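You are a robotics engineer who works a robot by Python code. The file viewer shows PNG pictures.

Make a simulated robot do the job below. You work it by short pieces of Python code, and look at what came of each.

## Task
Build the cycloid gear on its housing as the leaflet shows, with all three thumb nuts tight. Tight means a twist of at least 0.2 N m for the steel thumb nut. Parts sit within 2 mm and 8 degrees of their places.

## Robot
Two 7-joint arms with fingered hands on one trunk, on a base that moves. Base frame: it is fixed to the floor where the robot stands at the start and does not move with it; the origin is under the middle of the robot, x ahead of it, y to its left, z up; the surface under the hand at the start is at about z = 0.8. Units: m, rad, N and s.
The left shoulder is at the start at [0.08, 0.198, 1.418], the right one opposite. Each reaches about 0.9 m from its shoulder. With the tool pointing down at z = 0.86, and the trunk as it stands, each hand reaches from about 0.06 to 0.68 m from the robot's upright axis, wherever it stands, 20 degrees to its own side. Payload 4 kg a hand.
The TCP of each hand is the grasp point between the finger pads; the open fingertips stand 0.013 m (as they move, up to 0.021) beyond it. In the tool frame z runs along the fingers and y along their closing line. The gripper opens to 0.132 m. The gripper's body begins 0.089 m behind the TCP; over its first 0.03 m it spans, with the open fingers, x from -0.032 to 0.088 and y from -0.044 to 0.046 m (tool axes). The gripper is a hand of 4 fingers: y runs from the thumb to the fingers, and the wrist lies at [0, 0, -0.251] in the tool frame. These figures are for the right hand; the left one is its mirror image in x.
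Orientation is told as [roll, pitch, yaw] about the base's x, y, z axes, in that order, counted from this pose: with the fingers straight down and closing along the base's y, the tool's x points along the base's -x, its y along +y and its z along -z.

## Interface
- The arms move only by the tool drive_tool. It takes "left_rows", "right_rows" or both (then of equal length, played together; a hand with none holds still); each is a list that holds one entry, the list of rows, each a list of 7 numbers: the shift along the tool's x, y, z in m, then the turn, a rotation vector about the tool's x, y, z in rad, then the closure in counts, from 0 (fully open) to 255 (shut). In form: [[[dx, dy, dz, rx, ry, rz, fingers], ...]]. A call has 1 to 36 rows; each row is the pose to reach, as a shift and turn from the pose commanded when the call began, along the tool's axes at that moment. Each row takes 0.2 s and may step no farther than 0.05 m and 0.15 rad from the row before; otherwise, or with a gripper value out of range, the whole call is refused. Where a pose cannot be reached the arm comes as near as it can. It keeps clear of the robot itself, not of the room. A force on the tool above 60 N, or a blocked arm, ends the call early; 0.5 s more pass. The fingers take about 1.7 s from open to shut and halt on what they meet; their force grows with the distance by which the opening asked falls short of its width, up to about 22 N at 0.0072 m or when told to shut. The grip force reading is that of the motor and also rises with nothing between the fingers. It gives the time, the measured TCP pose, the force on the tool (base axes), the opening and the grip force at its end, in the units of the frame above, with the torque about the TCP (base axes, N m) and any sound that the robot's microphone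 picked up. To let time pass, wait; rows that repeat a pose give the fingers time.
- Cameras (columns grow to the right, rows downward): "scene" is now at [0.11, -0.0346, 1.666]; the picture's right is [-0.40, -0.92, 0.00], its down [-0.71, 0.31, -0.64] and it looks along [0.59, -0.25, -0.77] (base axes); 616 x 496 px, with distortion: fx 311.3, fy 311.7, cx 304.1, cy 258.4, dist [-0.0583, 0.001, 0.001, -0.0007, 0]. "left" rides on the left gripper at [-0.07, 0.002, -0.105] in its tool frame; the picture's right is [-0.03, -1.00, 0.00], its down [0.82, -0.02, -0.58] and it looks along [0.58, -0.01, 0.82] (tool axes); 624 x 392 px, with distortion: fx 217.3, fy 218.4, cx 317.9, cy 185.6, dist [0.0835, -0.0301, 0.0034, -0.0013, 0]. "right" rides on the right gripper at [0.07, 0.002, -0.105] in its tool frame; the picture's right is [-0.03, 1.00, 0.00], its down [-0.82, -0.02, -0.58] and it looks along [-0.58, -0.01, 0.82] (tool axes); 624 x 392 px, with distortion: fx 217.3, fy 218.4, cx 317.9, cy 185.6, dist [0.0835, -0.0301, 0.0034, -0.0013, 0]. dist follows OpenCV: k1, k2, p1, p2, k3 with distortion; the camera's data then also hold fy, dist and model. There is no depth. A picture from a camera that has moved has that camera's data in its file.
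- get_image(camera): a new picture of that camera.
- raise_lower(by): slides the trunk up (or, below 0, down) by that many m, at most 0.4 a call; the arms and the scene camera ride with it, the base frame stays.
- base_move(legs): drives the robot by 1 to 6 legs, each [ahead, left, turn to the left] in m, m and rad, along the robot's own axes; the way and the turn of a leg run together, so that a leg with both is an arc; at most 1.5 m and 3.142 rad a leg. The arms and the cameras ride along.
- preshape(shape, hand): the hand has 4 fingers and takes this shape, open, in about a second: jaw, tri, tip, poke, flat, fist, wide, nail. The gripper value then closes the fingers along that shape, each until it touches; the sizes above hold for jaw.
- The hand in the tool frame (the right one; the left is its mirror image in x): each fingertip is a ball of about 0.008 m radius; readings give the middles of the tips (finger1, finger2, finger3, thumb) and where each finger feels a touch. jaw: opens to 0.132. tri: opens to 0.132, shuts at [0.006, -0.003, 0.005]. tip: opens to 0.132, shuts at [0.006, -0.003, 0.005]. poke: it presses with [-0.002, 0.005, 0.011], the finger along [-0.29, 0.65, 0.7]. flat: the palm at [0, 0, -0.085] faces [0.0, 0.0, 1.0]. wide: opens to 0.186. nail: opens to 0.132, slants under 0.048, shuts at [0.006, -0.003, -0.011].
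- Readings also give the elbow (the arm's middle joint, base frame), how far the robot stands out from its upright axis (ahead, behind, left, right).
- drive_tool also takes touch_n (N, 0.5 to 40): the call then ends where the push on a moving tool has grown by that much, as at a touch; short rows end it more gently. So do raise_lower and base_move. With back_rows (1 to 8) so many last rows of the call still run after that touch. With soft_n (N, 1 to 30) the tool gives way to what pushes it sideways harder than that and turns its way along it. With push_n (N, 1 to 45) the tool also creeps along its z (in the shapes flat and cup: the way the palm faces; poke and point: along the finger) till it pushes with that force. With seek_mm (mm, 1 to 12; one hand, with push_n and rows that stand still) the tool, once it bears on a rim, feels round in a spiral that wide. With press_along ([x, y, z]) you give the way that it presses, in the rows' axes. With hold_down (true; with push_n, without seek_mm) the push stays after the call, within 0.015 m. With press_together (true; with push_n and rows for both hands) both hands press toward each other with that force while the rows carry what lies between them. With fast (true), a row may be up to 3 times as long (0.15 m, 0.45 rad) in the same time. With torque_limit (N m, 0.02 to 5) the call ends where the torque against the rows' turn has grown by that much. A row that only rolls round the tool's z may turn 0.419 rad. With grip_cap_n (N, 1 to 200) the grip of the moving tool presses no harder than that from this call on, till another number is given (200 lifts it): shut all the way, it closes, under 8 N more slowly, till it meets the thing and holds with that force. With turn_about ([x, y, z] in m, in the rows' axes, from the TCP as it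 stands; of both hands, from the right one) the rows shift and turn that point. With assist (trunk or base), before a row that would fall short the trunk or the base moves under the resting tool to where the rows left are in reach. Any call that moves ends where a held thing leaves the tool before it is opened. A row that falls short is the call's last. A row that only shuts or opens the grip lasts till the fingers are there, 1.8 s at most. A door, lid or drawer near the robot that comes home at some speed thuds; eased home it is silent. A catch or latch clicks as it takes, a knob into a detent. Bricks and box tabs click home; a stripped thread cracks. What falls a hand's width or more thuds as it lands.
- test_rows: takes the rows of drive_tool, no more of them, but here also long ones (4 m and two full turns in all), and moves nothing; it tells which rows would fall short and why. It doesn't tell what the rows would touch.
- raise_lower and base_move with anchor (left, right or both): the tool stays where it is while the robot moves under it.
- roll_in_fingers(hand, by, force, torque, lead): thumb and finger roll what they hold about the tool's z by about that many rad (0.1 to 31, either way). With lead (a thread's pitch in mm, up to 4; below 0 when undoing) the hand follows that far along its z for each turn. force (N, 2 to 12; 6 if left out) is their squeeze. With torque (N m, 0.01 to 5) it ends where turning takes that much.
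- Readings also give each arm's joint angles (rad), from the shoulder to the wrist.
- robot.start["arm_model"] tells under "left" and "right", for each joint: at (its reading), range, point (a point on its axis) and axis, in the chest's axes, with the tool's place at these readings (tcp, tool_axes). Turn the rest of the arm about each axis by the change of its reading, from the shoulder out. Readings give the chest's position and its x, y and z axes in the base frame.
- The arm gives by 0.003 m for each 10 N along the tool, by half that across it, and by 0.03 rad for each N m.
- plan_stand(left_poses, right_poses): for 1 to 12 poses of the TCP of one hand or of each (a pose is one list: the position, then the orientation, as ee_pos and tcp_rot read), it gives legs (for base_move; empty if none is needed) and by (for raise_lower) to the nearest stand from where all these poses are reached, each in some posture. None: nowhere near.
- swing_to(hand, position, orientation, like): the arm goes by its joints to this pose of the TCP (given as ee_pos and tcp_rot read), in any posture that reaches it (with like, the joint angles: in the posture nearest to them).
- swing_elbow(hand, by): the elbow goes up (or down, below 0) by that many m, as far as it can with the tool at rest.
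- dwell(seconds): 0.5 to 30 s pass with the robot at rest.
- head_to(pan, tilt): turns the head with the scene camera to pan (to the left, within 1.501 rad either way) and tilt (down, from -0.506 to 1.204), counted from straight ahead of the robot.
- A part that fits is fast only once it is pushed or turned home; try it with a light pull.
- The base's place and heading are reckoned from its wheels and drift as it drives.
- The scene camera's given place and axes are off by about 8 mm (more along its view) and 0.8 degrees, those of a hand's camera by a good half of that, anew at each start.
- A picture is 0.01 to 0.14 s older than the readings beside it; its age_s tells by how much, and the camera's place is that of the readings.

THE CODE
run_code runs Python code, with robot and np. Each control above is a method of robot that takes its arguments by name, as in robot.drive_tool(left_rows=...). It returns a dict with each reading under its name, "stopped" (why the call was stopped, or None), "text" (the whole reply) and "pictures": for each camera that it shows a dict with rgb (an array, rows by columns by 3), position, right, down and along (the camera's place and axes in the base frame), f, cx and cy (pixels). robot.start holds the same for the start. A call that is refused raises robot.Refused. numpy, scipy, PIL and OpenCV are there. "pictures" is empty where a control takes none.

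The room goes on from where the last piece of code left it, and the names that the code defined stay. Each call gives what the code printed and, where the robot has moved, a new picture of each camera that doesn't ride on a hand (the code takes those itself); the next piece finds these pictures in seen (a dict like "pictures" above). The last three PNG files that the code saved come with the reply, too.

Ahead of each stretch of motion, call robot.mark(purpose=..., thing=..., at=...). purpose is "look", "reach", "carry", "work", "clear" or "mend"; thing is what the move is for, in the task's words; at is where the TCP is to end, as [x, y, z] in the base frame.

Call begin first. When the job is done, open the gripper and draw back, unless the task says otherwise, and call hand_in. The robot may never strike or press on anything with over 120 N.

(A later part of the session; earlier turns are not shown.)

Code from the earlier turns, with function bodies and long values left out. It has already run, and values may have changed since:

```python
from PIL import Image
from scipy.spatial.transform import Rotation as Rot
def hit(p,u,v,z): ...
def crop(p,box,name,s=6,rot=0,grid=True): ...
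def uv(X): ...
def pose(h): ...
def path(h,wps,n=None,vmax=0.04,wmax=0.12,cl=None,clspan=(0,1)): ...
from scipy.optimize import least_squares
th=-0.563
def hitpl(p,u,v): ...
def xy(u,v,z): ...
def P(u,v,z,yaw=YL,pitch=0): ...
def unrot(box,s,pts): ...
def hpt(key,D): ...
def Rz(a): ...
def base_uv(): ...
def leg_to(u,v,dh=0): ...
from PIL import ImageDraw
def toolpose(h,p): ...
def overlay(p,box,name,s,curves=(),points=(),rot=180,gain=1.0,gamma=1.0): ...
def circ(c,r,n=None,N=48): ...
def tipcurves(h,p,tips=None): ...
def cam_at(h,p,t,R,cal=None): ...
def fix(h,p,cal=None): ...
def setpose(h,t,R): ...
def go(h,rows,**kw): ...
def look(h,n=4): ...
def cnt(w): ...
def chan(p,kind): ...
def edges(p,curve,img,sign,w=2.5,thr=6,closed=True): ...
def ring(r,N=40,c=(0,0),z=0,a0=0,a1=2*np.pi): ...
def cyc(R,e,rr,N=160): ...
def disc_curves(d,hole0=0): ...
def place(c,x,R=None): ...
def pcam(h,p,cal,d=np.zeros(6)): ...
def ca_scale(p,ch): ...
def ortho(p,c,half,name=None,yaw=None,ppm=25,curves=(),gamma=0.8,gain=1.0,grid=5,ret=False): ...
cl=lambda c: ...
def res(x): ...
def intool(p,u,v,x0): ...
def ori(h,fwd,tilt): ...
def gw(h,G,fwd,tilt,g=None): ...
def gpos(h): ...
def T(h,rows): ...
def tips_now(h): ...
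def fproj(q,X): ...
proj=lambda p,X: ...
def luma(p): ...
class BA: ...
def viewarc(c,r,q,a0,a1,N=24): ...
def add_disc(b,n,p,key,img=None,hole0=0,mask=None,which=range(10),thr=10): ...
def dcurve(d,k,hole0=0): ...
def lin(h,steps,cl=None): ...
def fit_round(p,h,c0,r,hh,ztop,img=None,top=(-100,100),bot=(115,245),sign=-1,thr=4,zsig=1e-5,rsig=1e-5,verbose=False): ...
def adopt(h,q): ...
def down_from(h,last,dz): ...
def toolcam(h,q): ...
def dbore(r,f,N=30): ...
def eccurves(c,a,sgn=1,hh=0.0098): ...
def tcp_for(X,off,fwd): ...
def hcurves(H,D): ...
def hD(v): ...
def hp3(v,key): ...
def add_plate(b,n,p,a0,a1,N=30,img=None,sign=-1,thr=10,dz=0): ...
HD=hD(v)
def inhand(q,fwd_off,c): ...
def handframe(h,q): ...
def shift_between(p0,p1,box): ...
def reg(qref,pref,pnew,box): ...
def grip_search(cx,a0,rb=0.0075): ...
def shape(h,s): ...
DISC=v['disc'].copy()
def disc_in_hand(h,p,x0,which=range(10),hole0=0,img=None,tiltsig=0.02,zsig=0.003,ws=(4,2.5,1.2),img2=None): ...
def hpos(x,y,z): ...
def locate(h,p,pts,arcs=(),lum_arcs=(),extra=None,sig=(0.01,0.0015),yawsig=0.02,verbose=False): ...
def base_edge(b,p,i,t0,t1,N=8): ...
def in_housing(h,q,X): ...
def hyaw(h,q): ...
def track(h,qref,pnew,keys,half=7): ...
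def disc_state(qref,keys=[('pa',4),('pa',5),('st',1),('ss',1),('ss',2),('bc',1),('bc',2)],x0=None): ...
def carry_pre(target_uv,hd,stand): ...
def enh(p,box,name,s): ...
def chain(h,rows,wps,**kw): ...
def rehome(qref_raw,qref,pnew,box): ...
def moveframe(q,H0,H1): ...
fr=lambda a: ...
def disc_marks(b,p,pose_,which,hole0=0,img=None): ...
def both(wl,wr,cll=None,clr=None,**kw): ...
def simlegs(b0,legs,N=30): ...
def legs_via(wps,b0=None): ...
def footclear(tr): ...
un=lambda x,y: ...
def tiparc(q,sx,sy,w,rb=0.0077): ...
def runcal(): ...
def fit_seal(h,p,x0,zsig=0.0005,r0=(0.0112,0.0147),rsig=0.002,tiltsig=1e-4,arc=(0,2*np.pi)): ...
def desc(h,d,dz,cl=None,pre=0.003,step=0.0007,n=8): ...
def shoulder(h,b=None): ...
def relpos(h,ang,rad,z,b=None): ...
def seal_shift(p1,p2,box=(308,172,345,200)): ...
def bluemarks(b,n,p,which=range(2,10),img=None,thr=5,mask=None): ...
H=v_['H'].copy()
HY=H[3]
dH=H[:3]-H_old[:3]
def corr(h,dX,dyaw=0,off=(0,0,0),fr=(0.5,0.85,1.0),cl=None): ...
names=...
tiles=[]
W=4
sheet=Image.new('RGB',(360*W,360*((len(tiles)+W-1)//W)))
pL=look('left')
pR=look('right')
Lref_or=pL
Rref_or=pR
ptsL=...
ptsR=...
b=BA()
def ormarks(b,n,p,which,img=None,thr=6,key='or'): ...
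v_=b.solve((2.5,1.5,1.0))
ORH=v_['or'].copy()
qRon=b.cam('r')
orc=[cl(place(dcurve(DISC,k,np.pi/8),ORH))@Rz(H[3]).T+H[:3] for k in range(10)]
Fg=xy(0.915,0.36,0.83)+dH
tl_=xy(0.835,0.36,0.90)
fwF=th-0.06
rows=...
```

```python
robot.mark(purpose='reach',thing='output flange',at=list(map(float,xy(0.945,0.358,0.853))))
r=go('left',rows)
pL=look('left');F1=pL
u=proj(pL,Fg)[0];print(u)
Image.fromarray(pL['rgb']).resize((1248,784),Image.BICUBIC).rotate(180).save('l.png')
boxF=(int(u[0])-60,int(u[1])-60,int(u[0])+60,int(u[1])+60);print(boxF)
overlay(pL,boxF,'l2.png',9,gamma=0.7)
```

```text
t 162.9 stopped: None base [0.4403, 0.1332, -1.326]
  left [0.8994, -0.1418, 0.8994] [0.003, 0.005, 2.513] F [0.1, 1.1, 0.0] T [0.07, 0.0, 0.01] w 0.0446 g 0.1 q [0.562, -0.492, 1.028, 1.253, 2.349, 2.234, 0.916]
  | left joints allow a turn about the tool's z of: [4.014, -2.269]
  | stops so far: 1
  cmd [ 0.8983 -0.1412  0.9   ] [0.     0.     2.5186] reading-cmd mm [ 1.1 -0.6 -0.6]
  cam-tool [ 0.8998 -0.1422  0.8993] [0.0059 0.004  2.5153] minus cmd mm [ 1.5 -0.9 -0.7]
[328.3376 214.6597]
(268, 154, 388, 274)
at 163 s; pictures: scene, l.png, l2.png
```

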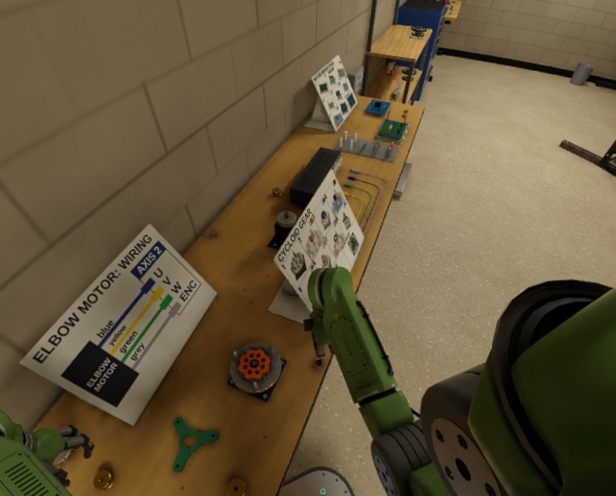

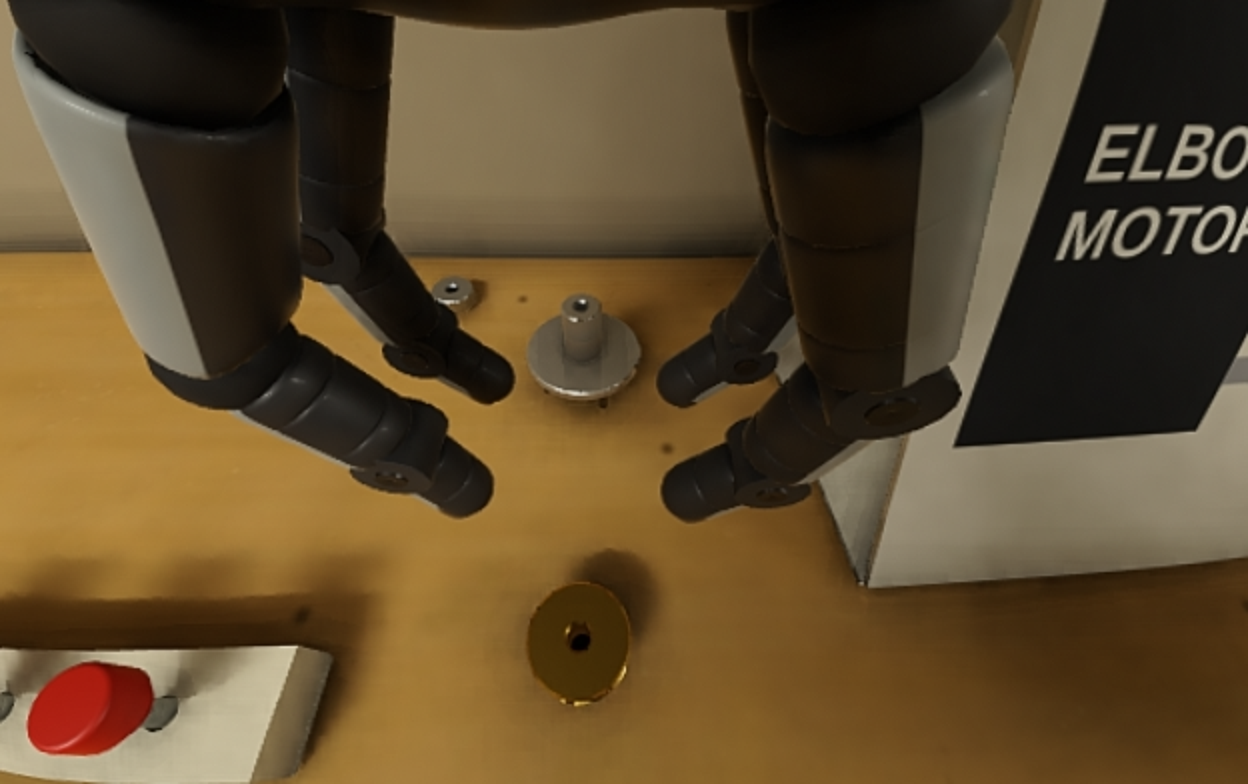

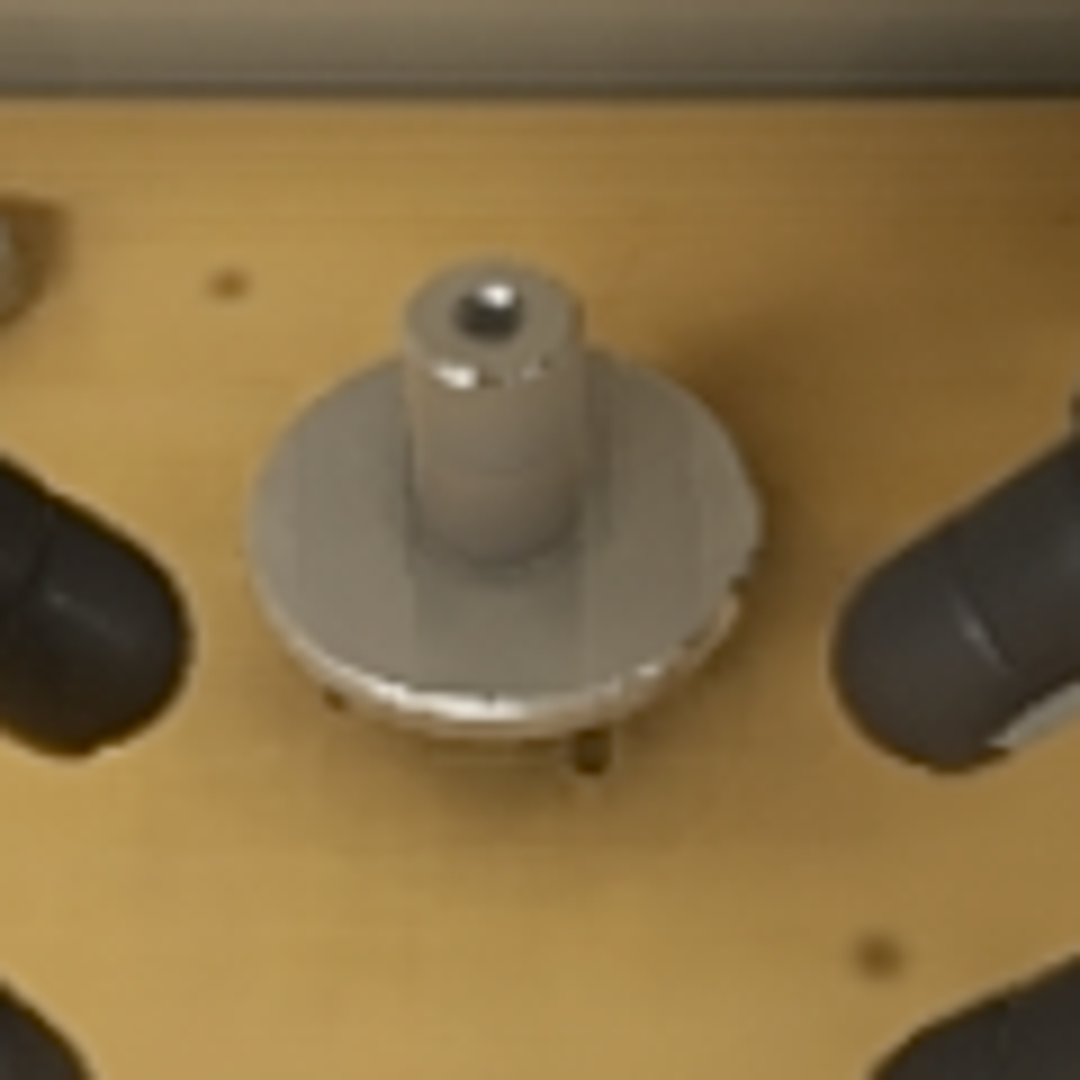

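```python
FL=dict(Rp=0.030,zp=0.0255,tp=0.005,hs=0.057,rs=0.0098,rp=0.0027,Rq=0.0234)
def flcurves(c,yaw,R=None,FL=FL,cam=None):
    """c: centre of the pin-tip plane"""
    R=Rz(yaw) if R is None else R;T_=lambda X:X@R.T+c;o=[]
    o+=[T_(cl(ring(FL['Rp'],60,z=FL['zp']))),(T_(cl(ring(FL['Rp'],60,z=FL['zp']-FL['tp']))),(0,255,0)),T_(cl(ring(FL['rs'],30,z=FL['hs']))),T_(cl(ring(FL['rs'],30,z=FL['zp'])))]
    for k in range(4):
        a=k*np.pi/2;cc=FL['Rq']*np.array([np.cos(a),np.sin(a)])
        o+=[(T_(cl(ring(FL['rp'],16,cc,0.001))),(0,255,255)),(T_(np.array([[*cc,0],[*cc,FL['zp']-FL['tp']]])),(0,255,255))]
    return o
P_=unrot(boxF,9,{'top':(492,313),'pin':(590,760),'pin2':(340,697),'near':(505,700),'nb':(505,738),'l':(248,530),'r':(763,525),'sb':(497,570)})
def res(x):
    cx,cy,yaw,Rp,zp,tp,hs=x;c=np.array([cx,cy,0.8015]);o=[]
    o+=list((proj(F1,c+[0,0,hs])[0]-P_['top'])/0.4)
    for k,n,s_ in((0,'pin',0.4),(-1,'pin2',1.2)):
        a=yaw+k*np.pi/2;o+=list((proj(F1,c+[0.0234*np.cos(a),0.0234*np.sin(a),0.0005])[0]-P_[n])/s_)
    for n,r_,z_ in(('near',Rp,zp),('nb',Rp,zp-tp),('l',Rp,zp),('r',Rp,zp),('sb',0.0098,zp)):
        q_=proj(F1,ring(r_,720,c[:2],c[2]+z_));m=q_.mean(0);d_=np.array(P_[n])-m;dd=q_-m;k=np.argmax(dd@d_/np.linalg.norm(dd,axis=1));o.append((np.linalg.norm(dd[k])-np.linalg.norm(d_))/0.4)
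    q_=proj(F1,ring(0.0098,100,c[:2],c[2]+hs));o.append((np.ptp(q_[:,0])-19.7)/0.5)
    return np.r_[o,(zp-0.0255)/0.003,(hs-0.057)/0.005]
s=least_squares(res,[Fg[0],Fg[1],th+np.pi+0.4,0.03,0.0255,0.005,0.057],x_scale=0.001);print(s.x,np.round(s.fun,1))
Fc=np.array([s.x[0],s.x[1],0.8015]);Fyaw=s.x[2];FL.update(Rp=s.x[3],zp=s.x[4],tp=s.x[5],hs=s.x[6]);print(uv(Fc),np.degrees(Fyaw-th)%90)
overlay(F1,boxF,'l2.png',9,flcurves(Fc,Fyaw),gamma=0.7)
N1=hit(F1,*un(452,290),0.8145);print('nut1',uv(N1));print('wall',[uv(hit(F1,*un(x,y),0.8015)) for x,y in[(100,252),(600,258)]],'button box',uv(hit(F1,*un(333,655),0.8015)),'sign corner',uv(hit(F1,*un(868,587),0.8015)))
```

```text
[ 0.9828 -0.1935  2.9986  0.031   0.0247  0.006   0.0543] [-0.4  0.  -0.1 -0.2 -0.7  0.3  1.6 -0.  -0.2 -1.2 -1.7  0.5 -0.3 -0.5]
[0.9344 0.3609 0.8015] 24.067439591419827
nut1 [0.9976 0.4452 0.8145]
wall [array([1.0542, 0.6951, 0.8015]), array([1.0466, 0.3494, 0.8015])] button box [0.7961 0.4612 0.8015] sign corner [0.8124 0.2405 0.8015]
at 163 s; pictures: l2.png
```

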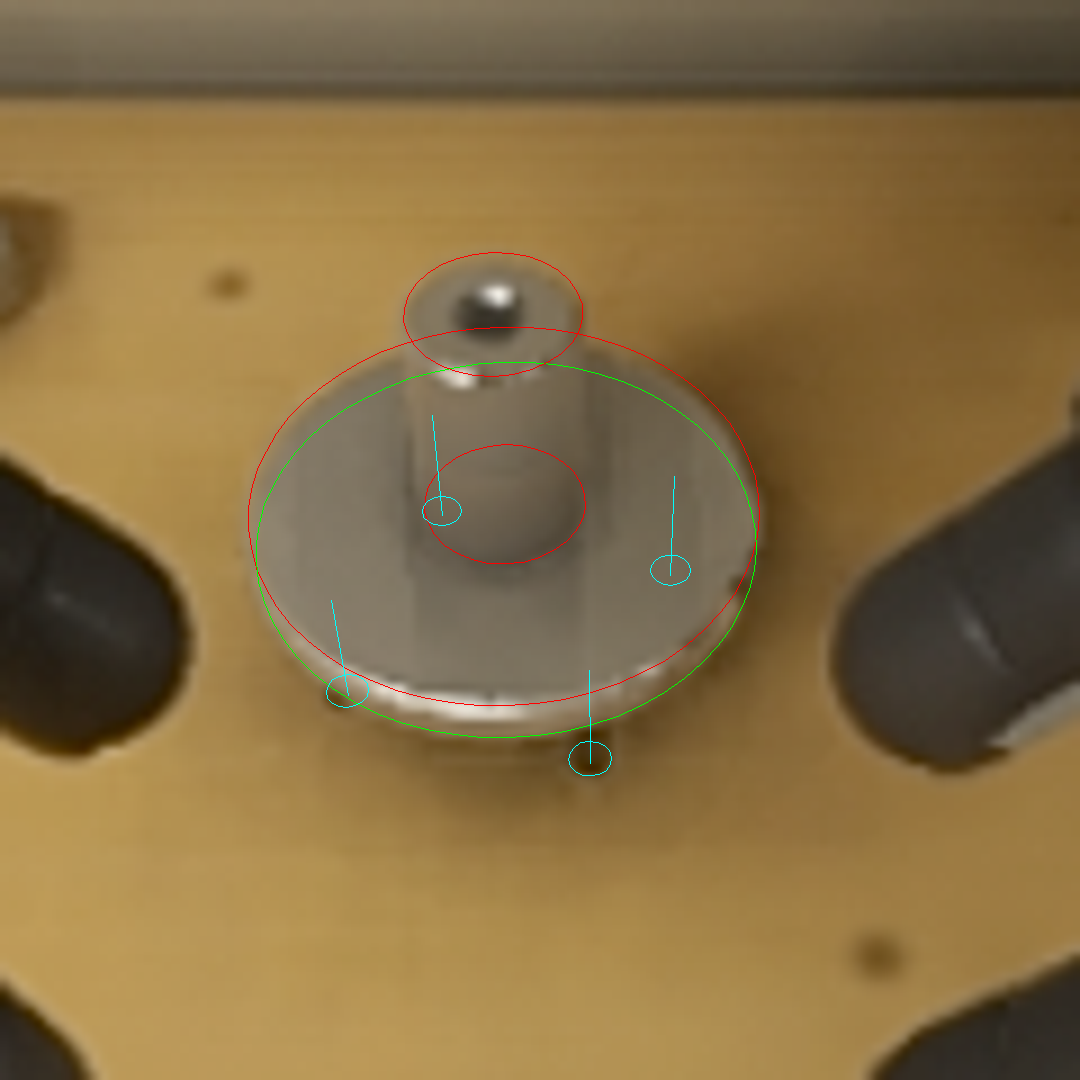

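```python
tF=tcp_for([Fc[0],Fc[1],0.8515],[0,-0.018,0],fwF)
pc=pose('left')[0];e=pL['t']-pc
tF_cmd=tF-e*[1,1,0]
rows=path('left',[(0.45*pc+0.55*tF_cmd+[0,0,0.006],ori('left',fwF,0)),(tF_cmd,ori('left',fwF,0))],vmax=0.03,cl=cnt(0.040))
print(len(rows),T('left',rows))
r=go('left',rows)
pL=look('left');F2=pL
boxF=(260,70,410,220)
overlay(pL,boxF,'l2.png',7,flcurves(Fc,Fyaw),gamma=0.7)
```

```text
5 every row is in reach
t 164.9 stopped: None base [0.4403, 0.1332, -1.326]
  left [0.996, -0.2033, 0.8505] [0.005, 0.001, 2.514] F [0.2, 0.0, -0.1] T [0.02, 0.01, -0.03] w 0.0397 g 0.1 q [0.613, 0.061, 0.686, 0.86, 2.508, 1.958, 1.023]
  | left joints allow a turn about the tool's z of: [4.189, -1.92]
  | stops so far: 1
  cmd [ 0.9959 -0.2031  0.8515] [0.     0.     2.5186] reading-cmd mm [ 0.1 -0.2 -1. ]
  cam-tool [ 0.9961 -0.2034  0.8503] [0.0059 0.0045 2.5161] minus cmd mm [ 0.2 -0.4 -1.2]
at 165 s; pictures: scene, l2.png
```

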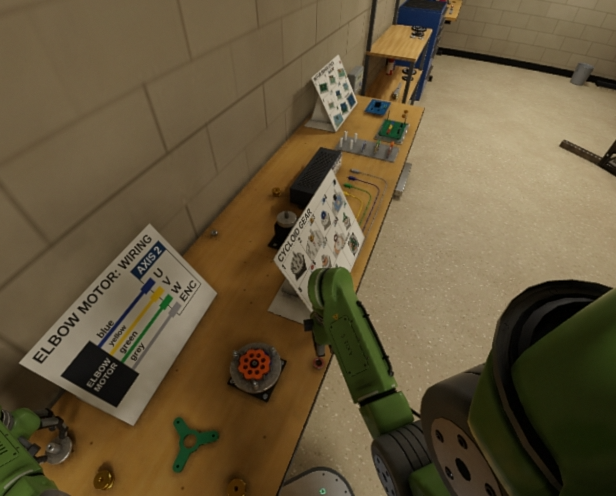

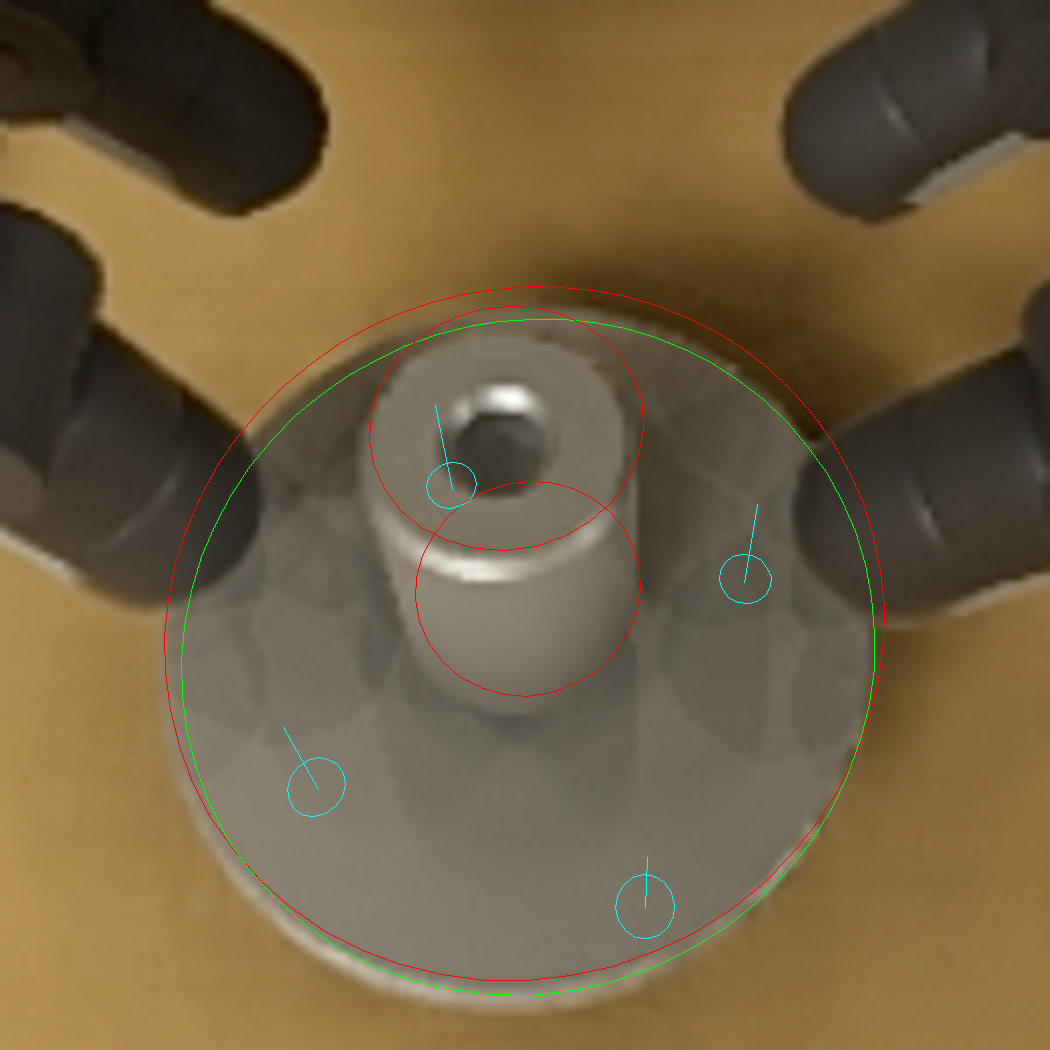

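```python
P2=unrot(boxF,7,{'top':(497,442),'far':(545,306),'l':(159,660),'r':(883,640),'nb':(510,1012),'sb':(520,716),'fl':(300,385),'fr':(760,385),'nl':(250,895),'nr':(800,862)})
P_['far']=unrot((268,154,388,274),9,{0:(630,360)})[0];P_['fl']=unrot((268,154,388,274),9,{0:(350,378)})[0]
def raddist(p,pt,X):
    q_=proj(p,X);m=q_.mean(0);d_=np.array(pt)-m;dd=q_-m;k=np.argmax(dd@d_/np.linalg.norm(dd,axis=1));return np.linalg.norm(dd[k])-np.linalg.norm(d_)
b=BA();b.pic('a','left',F1,(0.0006,0.002));b.pic('b','left',F2,(0.0006,0.002));b.var('c',[Fc[0],Fc[1],0.8015,Fyaw],[.01,.01,.001,.1]);b.var('f',[0.031,0.0245,0.0055,0.054],[.002,.002,.001,.003])
b.point('a',lambda v,q:v['c'][:3]+[0,0,v['f'][3]],P_['top'],0.4);b.point('b',lambda v,q:v['c'][:3]+[0,0,v['f'][3]],P2['top'],0.4)
for k,n,s_ in((0,'pin',0.4),(-1,'pin2',1.2)): b.point('a',lambda v,q,k=k:v['c'][:3]+[0.0234*np.cos(v['c'][3]+k*np.pi/2),0.0234*np.sin(v['c'][3]+k*np.pi/2),0.0005],P_[n],s_)
def ex(v,C):
    c=v['c'];Rp,zp,tp,hs=v['f'];o=[]
    for n,PP_ in(('a',P_),('b',P2)):
        for k,(r_,z_) in dict(far=(Rp,zp-0.0005),fl=(Rp,zp-0.0005),fr=(Rp,zp-0.0005),l=(Rp,zp-0.0005),r=(Rp,zp-0.0005),nb=(Rp,zp-tp+0.0005),nl=(Rp,zp-tp/2),nr=(Rp,zp-tp/2),sb=(0.0099,zp)).items():
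            if k in PP_: o.append(raddist(C[n],PP_[k],ring(r_,1440,c[:2],c[2]+z_))/0.5)
    return np.array(o)
b.X.append(ex);v_=b.solve();print(np.round(ex(v_,{n:b.cam(n) for n in 'ab'}),1))
Fc=v_['c'][:3].copy();Fyaw=v_['c'][3];FL.update(Rp=v_['f'][0],zp=v_['f'][1],tp=v_['f'][2],hs=v_['f'][3]);q2=b.cam('b')
inh=handframe('left',q2).T@(Fc+[0,0,0.044]-q2['t']);print('shaft at pinch height, in hand',inh*1000, 'yaw bench',np.degrees(Fyaw-th)%90)
overlay(q2,boxF,'l2.png',7,flcurves(Fc,Fyaw),gamma=0.7)
```

```text
da [-0.0001  0.0003 -0.0003  0.0003  0.0002  0.0002] +- [0.5  0.47 0.52 1.95 1.93 1.95]
db [ 0.0001 -0.0003  0.0002  0.0006  0.      0.    ] +- [0.5  0.47 0.53 1.92 1.95 2.  ]
c [ 0.9823 -0.1927  0.8017  3.0032] +- [ 0.66  0.52  0.89 21.77]
f [0.0311 0.0237 0.0052 0.0538] +- [0.27 0.73 0.73 0.68]
pt rms 0.56 0.9
[ 0.6  0.5  0.  -0.9 -0.   0.1  0.5 -0.4  0.2 -0.2 -1.4  0.4  0.7  0.2 -0. ]
shaft at pinch height, in hand [ -0.7667 -17.8396  -4.7338] yaw bench 24.329939235707855
at 165 s; pictures: l2.png
```

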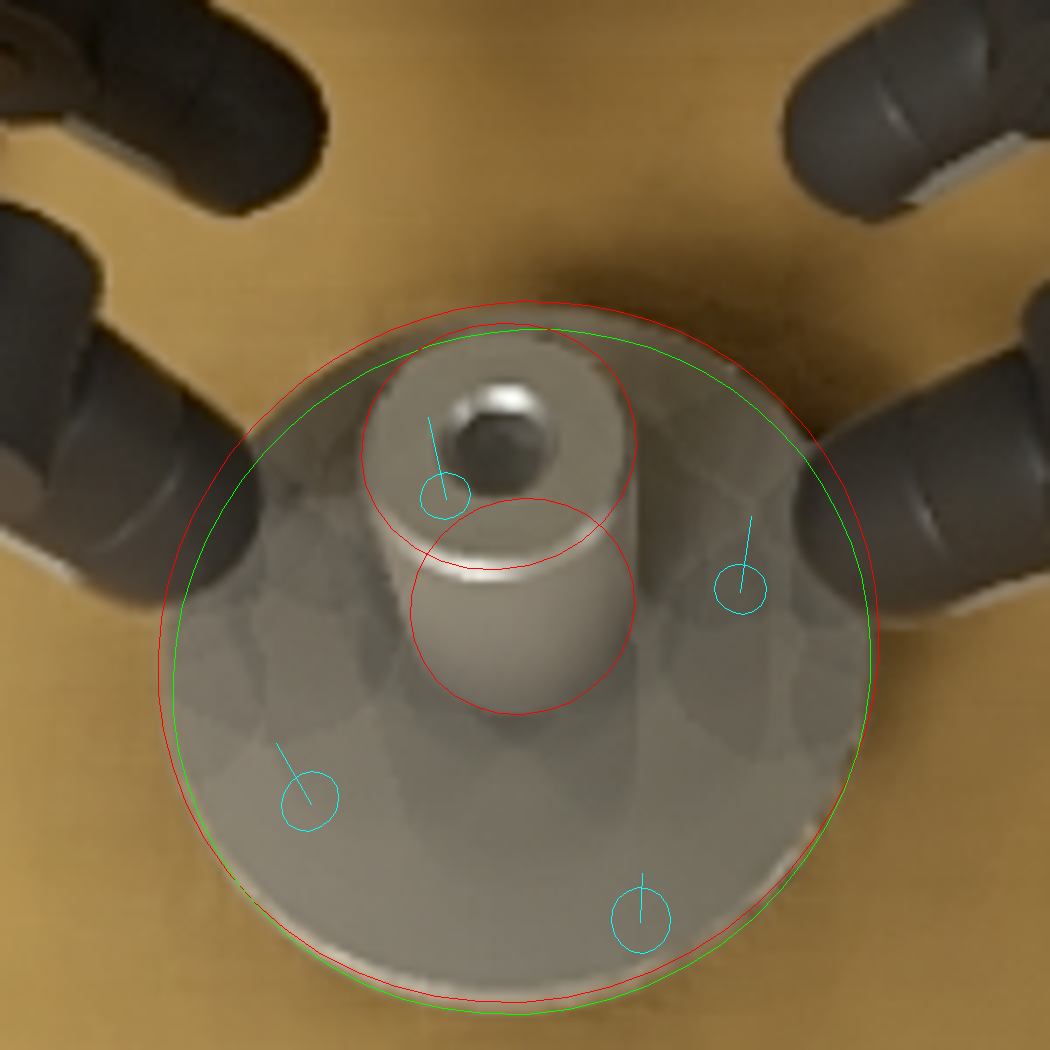

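```python
dd=handframe('left',q2)@np.array([-0.0007,0.0004,0])
r=go('left',lin('left',[dd],cnt(0.034))+lin('left',[dd],255),grip_cap_n=7)
print(r['left_fingertips'])
pL=look('left');F3=pL
overlay(pL,boxF,'l2.png',7,flcurves(Fc,Fyaw),gamma=0.7)
```

```text
t 167.0 stopped: None base [0.4403, 0.1332, -1.326]
  left [0.9959, -0.2033, 0.8505] [0.005, 0.001, 2.514] F [0.4, 0.3, -0.4] T [0.0, -0.01, -0.02] w 0.0114 g 1.2 q [0.613, 0.061, 0.686, 0.86, 2.51, 1.958, 1.023]
  | left_touch: [[-0.0174, 0.0103, 0.0048], -, -, [-0.0177, -0.0101, 0.0045]]
  | left joints allow a turn about the tool's z of: [4.189, -1.92]
  | stops so far: 1
  cmd [ 0.9967 -0.2027  0.8515] [0.     0.     2.5186] reading-cmd mm [-0.8 -0.6 -1. ]
[[-0.0182, 0.0169, 0.0045], [0.0186, 0.0074, 0.0059], [0.0186, -0.0085, 0.0048], [-0.0174, -0.0171, 0.0053]]
  cam-tool [ 0.996  -0.2034  0.8504] [0.0061 0.0046 2.5161] minus cmd mm [-0.6 -0.6 -1.1]
at 167 s; pictures: scene, l2.png
```

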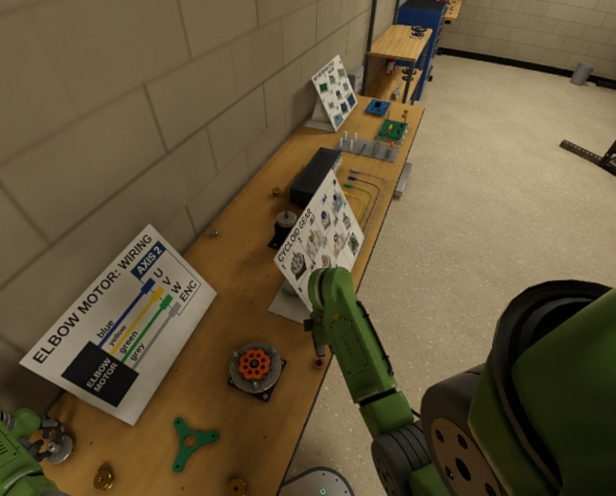

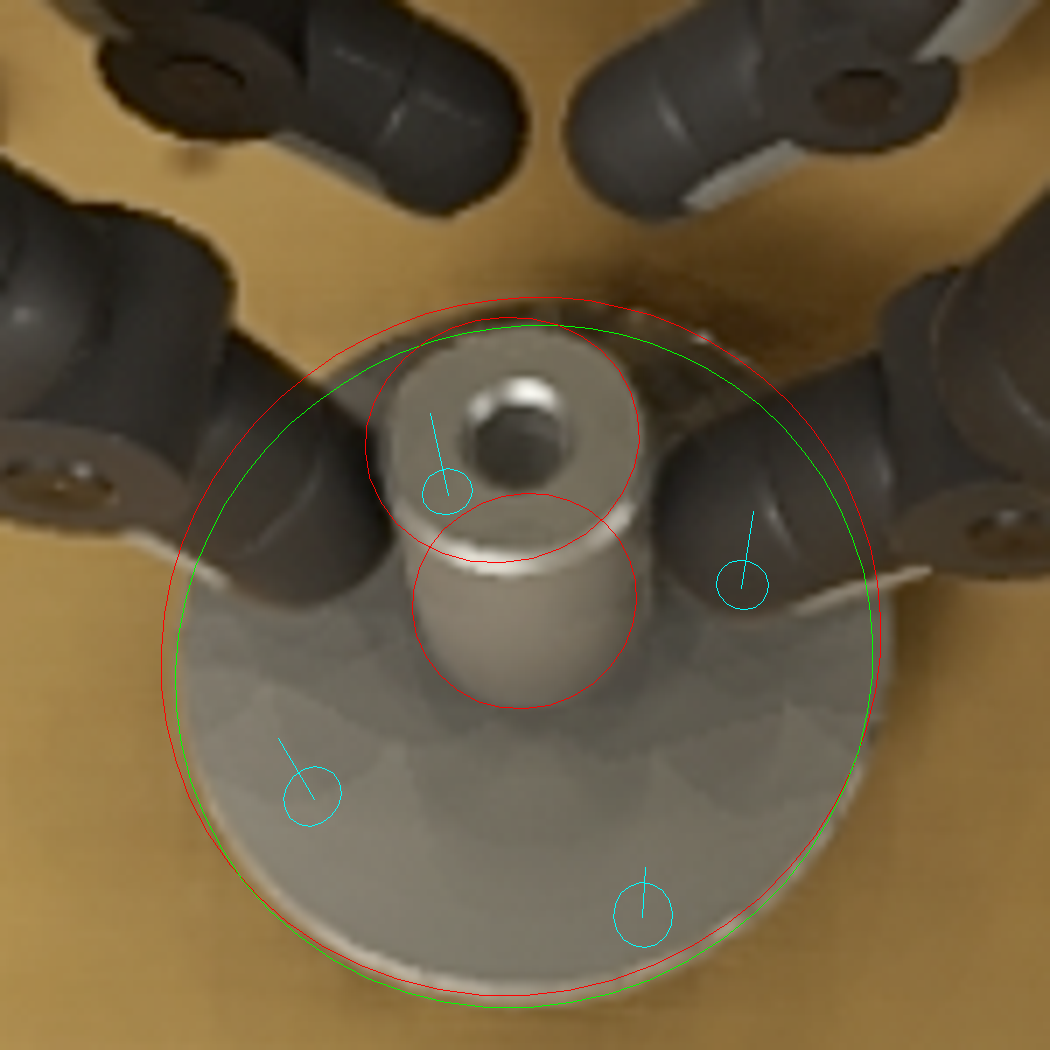

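```python
robot.mark(purpose='carry',thing='output flange',at=list(map(float,hpos(0.008,0.016,0.052))))
r=go('left',lin('left',[[0,0,0],[0,0,0],[0,0,0],[0,0,0.003],[0,0,0.009],[0,0,0.016],[0,0,0.022]],255),grip_cap_n=22)
print(r['left_fingertips'])
pL=look('left');F4=pL
def fl_in_hand(p,x0,top_px=None,tiltsig=0.05,verbose=True):
    """x: pinch point (44 mm above the pin tips) x,y,z, tilt x, tilt y; from plate rim silhouette and top hole"""
    q=toolcam('left',p);x=np.array(x0,float);mu=x.copy();sg=np.array([.004,.004,.002,tiltsig,tiltsig]);im=chan(p,'RB')
    Rm=lambda x:Rot.from_rotvec([x[3],x[4],0]).as_matrix()
    W=lambda x,X:(np.array(X)-[0,0,0.044])@Rm(x).T+x[:3]
    arcs=[(ring(FL['Rp'],14,z=FL['zp']-0.001,a0=np.radians(175),a1=np.radians(215))),(ring(FL['Rp'],14,z=FL['zp']-0.001,a0=np.radians(-35),a1=np.radians(5))),ring(FL['Rp'],30,z=FL['zp']-FL['tp']+0.001,a0=np.radians(225),a1=np.radians(315))]
    for w in (4,2.5,1.3):
        ob=[edges(q,W(x,a),im,-1,w,6,False) for a in arcs]
        def res(x):
            r=np.concatenate([np.sum((proj(q,W(x,a)[i])-pt)*n,1) for a,(i,pt,n) in zip(arcs,ob) if len(i)])/0.5
            t=(proj(q,W(x,[0,0,FL['hs']]))[0]-top_px)/0.25 if top_px is not None else []
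            return np.r_[0.7*np.sign(r)*np.sqrt(np.log1p(r*r)),t,(x-mu)/sg]
        s=least_squares(res,x,x_scale=0.001);x=s.x
    if verbose: print('  flange in hand',(x[:3]*1000).round(2),'tilt deg',np.degrees(x[3:]).round(2),'med',np.median(np.abs(s.fun)).round(2),len(s.fun))
    return x,q,Rm(x)
overlay(pL,boxF,'l2.png',7,gamma=0.7)
```

```text
t 168.9 stopped: None base [0.4403, 0.1332, -1.326]
  left [0.9956, -0.2041, 0.8721] [0.005, 0.003, 2.514] F [0.3, 0.7, -0.5] T [-0.04, 0.01, -0.01] w 0.0114 g 22.1 q [0.613, 0.035, 0.749, 0.883, 2.464, 2.04, 0.981]
  | left_touch: [[-0.019, 0.0095, 0.0036], -, -, [-0.0182, -0.0088, 0.0036]]
  | left joints allow a turn about the tool's z of: [4.189, -2.094]
  | stops so far: 1
  cmd [ 0.9967 -0.2027  0.8735] [0.     0.     2.5186] reading-cmd mm [-1.1 -1.4 -1.4]
[[-0.0183, 0.0148, 0.0041], [0.018, 0.0039, 0.0041], [0.0181, -0.0062, 0.0041], [-0.0177, -0.0135, 0.0044]]
  cam-tool [ 0.9976 -0.2038  0.873 ] [0.0058 0.0045 2.516 ] minus cmd mm [ 1.  -1.1 -0.5]
at 169 s; pictures: scene, l2.png
```

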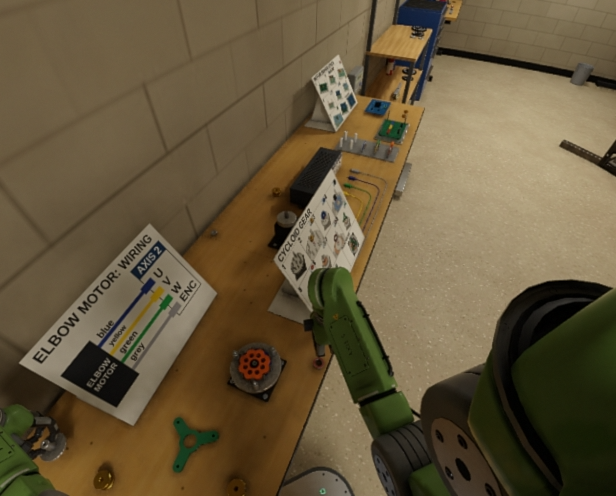

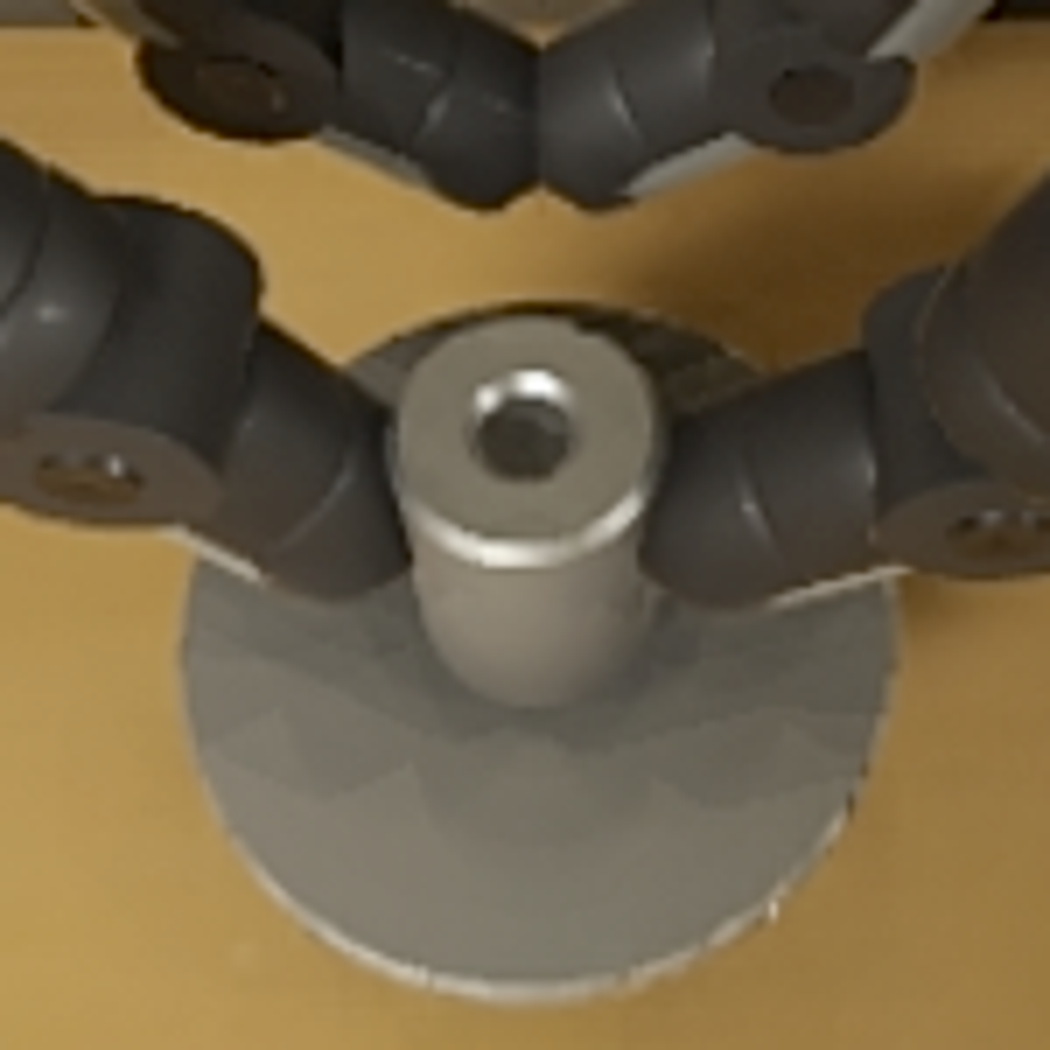

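```python
x2,_,_=fl_in_hand(F2,[-0.0008,-0.0178,-0.0047,0,0],np.array(P2['top']))
x4,q,Rf=fl_in_hand(F4,[0.0013,-0.0175,-0.004,0,0],np.array(unrot(boxF,7,{0:(524,426)})[0]))
print('hand tilt at F2',np.degrees(Rot.from_matrix(handframe('left',F2).T@Rz(fwF-np.pi/2)).as_rotvec()))
yawh=Fyaw-(np.arctan2(*handframe('left',q2)[[1,0],0]))   # pin direction in the hand frame
print(np.degrees(yawh)%90)
overlay(q,boxF,'l2.png',7,flcurves(x4[:3]-Rf@[0,0,0.044],0,Rf@Rz(yawh)),gamma=0.7)
pinaim=np.radians(0.3)
k=np.round((th-0.5-np.pi/2+yawh-HY)/(np.pi/2));fwP=HY+pinaim+k*np.pi/2-yawh+np.pi/2;print('heading at housing (bench deg)',np.degrees(fwP-th))
offF=x4[:3]-Rf@[0,0,0.044]
tP=tcp_for(hpos(0,0,0.030),offF,fwP);print(uv(tP))
rows=path('left',[(xy(0.89,0.355,0.93),ori('left',fwF-0.04,0)),(xy(0.765,0.27,0.965),ori('left',fwF-0.17,0)),(xy(0.68,0.11,0.968),ori('left',fwP+0.1,0)),(tP+[0,0,0.022],ori('left',fwP,0)),(tP,ori('left',fwP,0))],vmax=0.033)
print(len(rows),T('left',rows))
p0,R0=pose('left');print(np.round([uv(p0+R0@np.array(r_[:3])) for r_ in rows],3))
```

```text
flange in hand [ -0.96 -17.74  -4.94] tilt deg [0.59 0.26] med 0.26 60
  flange in hand [  0.94 -17.2   -3.84] tilt deg [-0.55  0.55] med 0.19 65
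hand tilt at F2 [-0.2551  0.3409  0.1452]
27.912611135086763
heading at housing (bench deg) -28.7278253397751
[ 0.604  -0.0036  0.9279]
18 every row is in reach
[[ 0.935  0.362  0.891]
 [ 0.916  0.363  0.91 ]
 [ 0.895  0.358  0.927]
 [ 0.874  0.345  0.938]
 [ 0.847  0.327  0.948]
 [ 0.816  0.306  0.957]
 [ 0.785  0.284  0.963]
 [ 0.756  0.262  0.965]
 [ 0.734  0.233  0.966]
 [ 0.718  0.198  0.967]
 [ 0.703  0.16   0.968]
 [ 0.688  0.124  0.968]
 [ 0.668  0.092  0.968]
 [ 0.644  0.055  0.966]
 [ 0.623  0.023  0.962]
 [ 0.609  0.003  0.956]
 [ 0.604 -0.004  0.95 ]
 [ 0.604 -0.004  0.928]]
at 169 s; pictures: scene, l2.png
```

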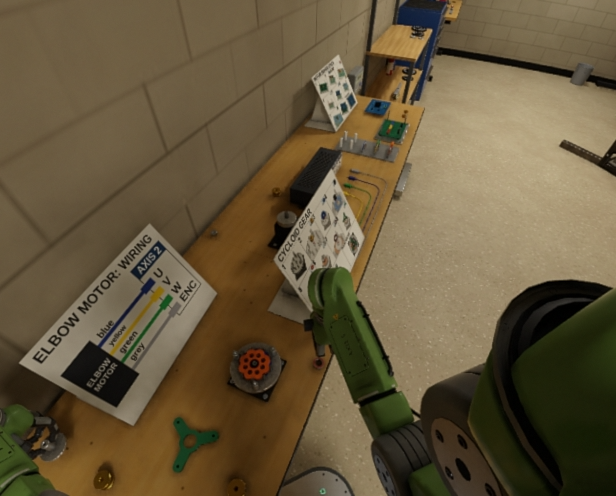

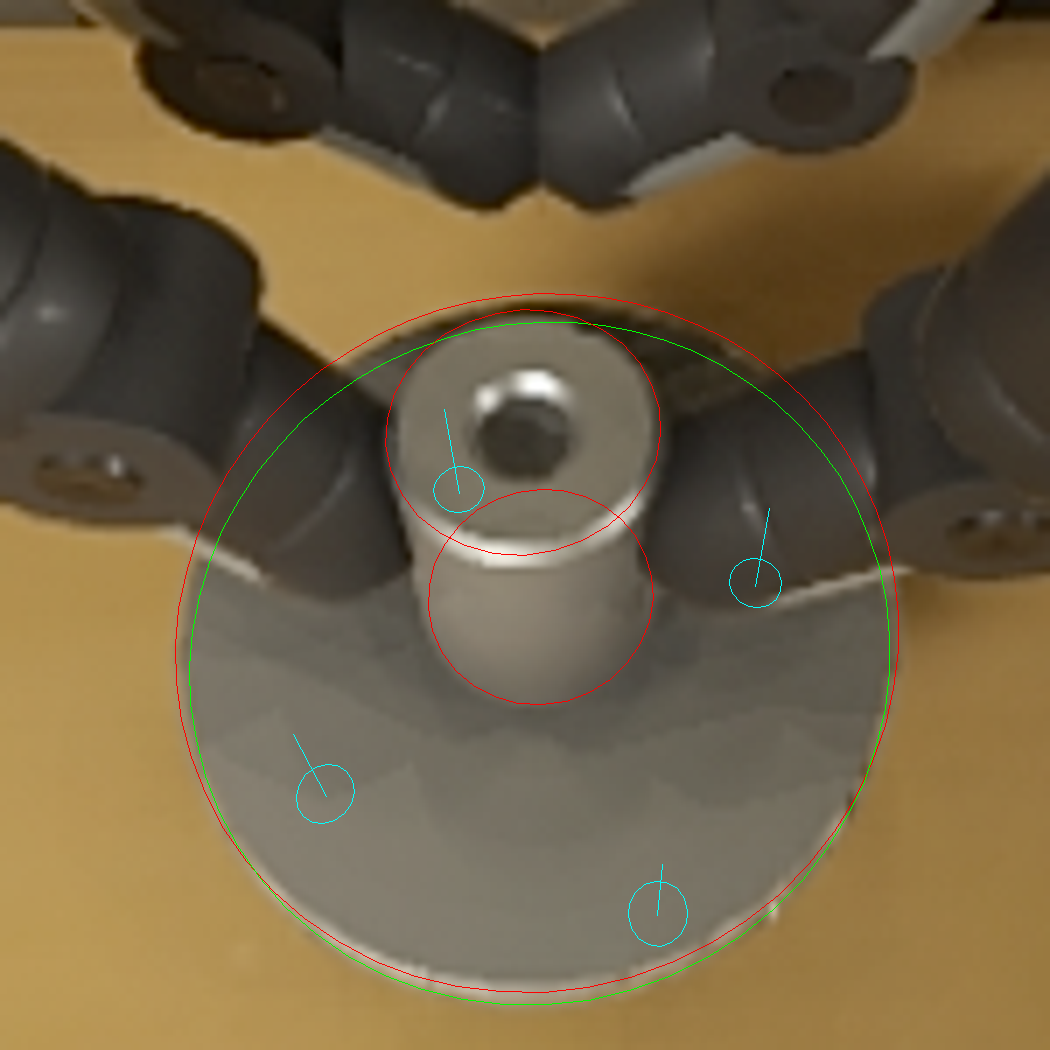

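```python
rows=path('left',[(xy(0.89,0.358,0.93),ori('left',fwF-0.04,0)),(xy(0.765,0.275,0.965),ori('left',fwF-0.17,0)),(xy(0.68,0.11,0.968),ori('left',fwP+0.1,0)),(tP+[0,0,0.026],ori('left',fwP,0))],vmax=0.033)
rows+=down_from('left',rows[-1],[0.011,0.021,0.026])
print(len(rows),T('left',rows))
r=go('left',rows)
pL=look('left');pR=look('right',8);F5=pL;F5R=pR
def onl(p): 
    return reg(qRon,Rref_or,p,(275,232,385,262))
qR=onl(pR)
cF=pL['t']+handframe('left',pL)@offF;RF=handframe('left',pL)@Rf@Rz(yawh)
boxR=(275,250,390,345)
overlay(qR,boxR,'r.png',10,gamma=0.8)
overlay(qR,boxR,'r2.png',10,flcurves(cF,0,RF)+orc[2:],gamma=0.8)
overlay(pL,(220,10,450,220),'l.png',5,hcurves(H,HD)+orc,gamma=0.7)
```

```text
20 every row is in reach
t 174.2 stopped: None base [0.4403, 0.1332, -1.326]
  left [0.5085, -0.3248, 0.9286] [0.002, 0.0, 2.074] F [0.0, 0.1, -1.2] T [0.02, 0.0, -0.02] w 0.0115 g 22.5 q [-0.564, 0.028, 0.71, 1.131, 2.251, 2.375, 1.506]
  | left_touch: [[-0.0171, 0.0098, 0.0043], -, -, [-0.018, -0.0082, 0.0041]]
  | left joints allow a turn about the tool's z of: [4.712, -1.571]
  | stops so far: 1
  cmd [ 0.5089 -0.3255  0.9279] [0.     0.     2.0772] reading-cmd mm [-0.4  0.7  0.7]
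  cam-tool [ 0.5092 -0.3261  0.9295] [0.0021 0.0007 2.074 ] minus cmd mm [ 0.3 -0.7  1.6]
  cam-tool [ 0.318  -0.3145  0.8932] [-0.0017 -0.0007 -0.0054] minus cmd mm [-0.9 -0.9 -1.8]
  shift [0.1365 0.0485] 0.998
at 174 s; pictures: scene, r.png, r2.png, l.png
```

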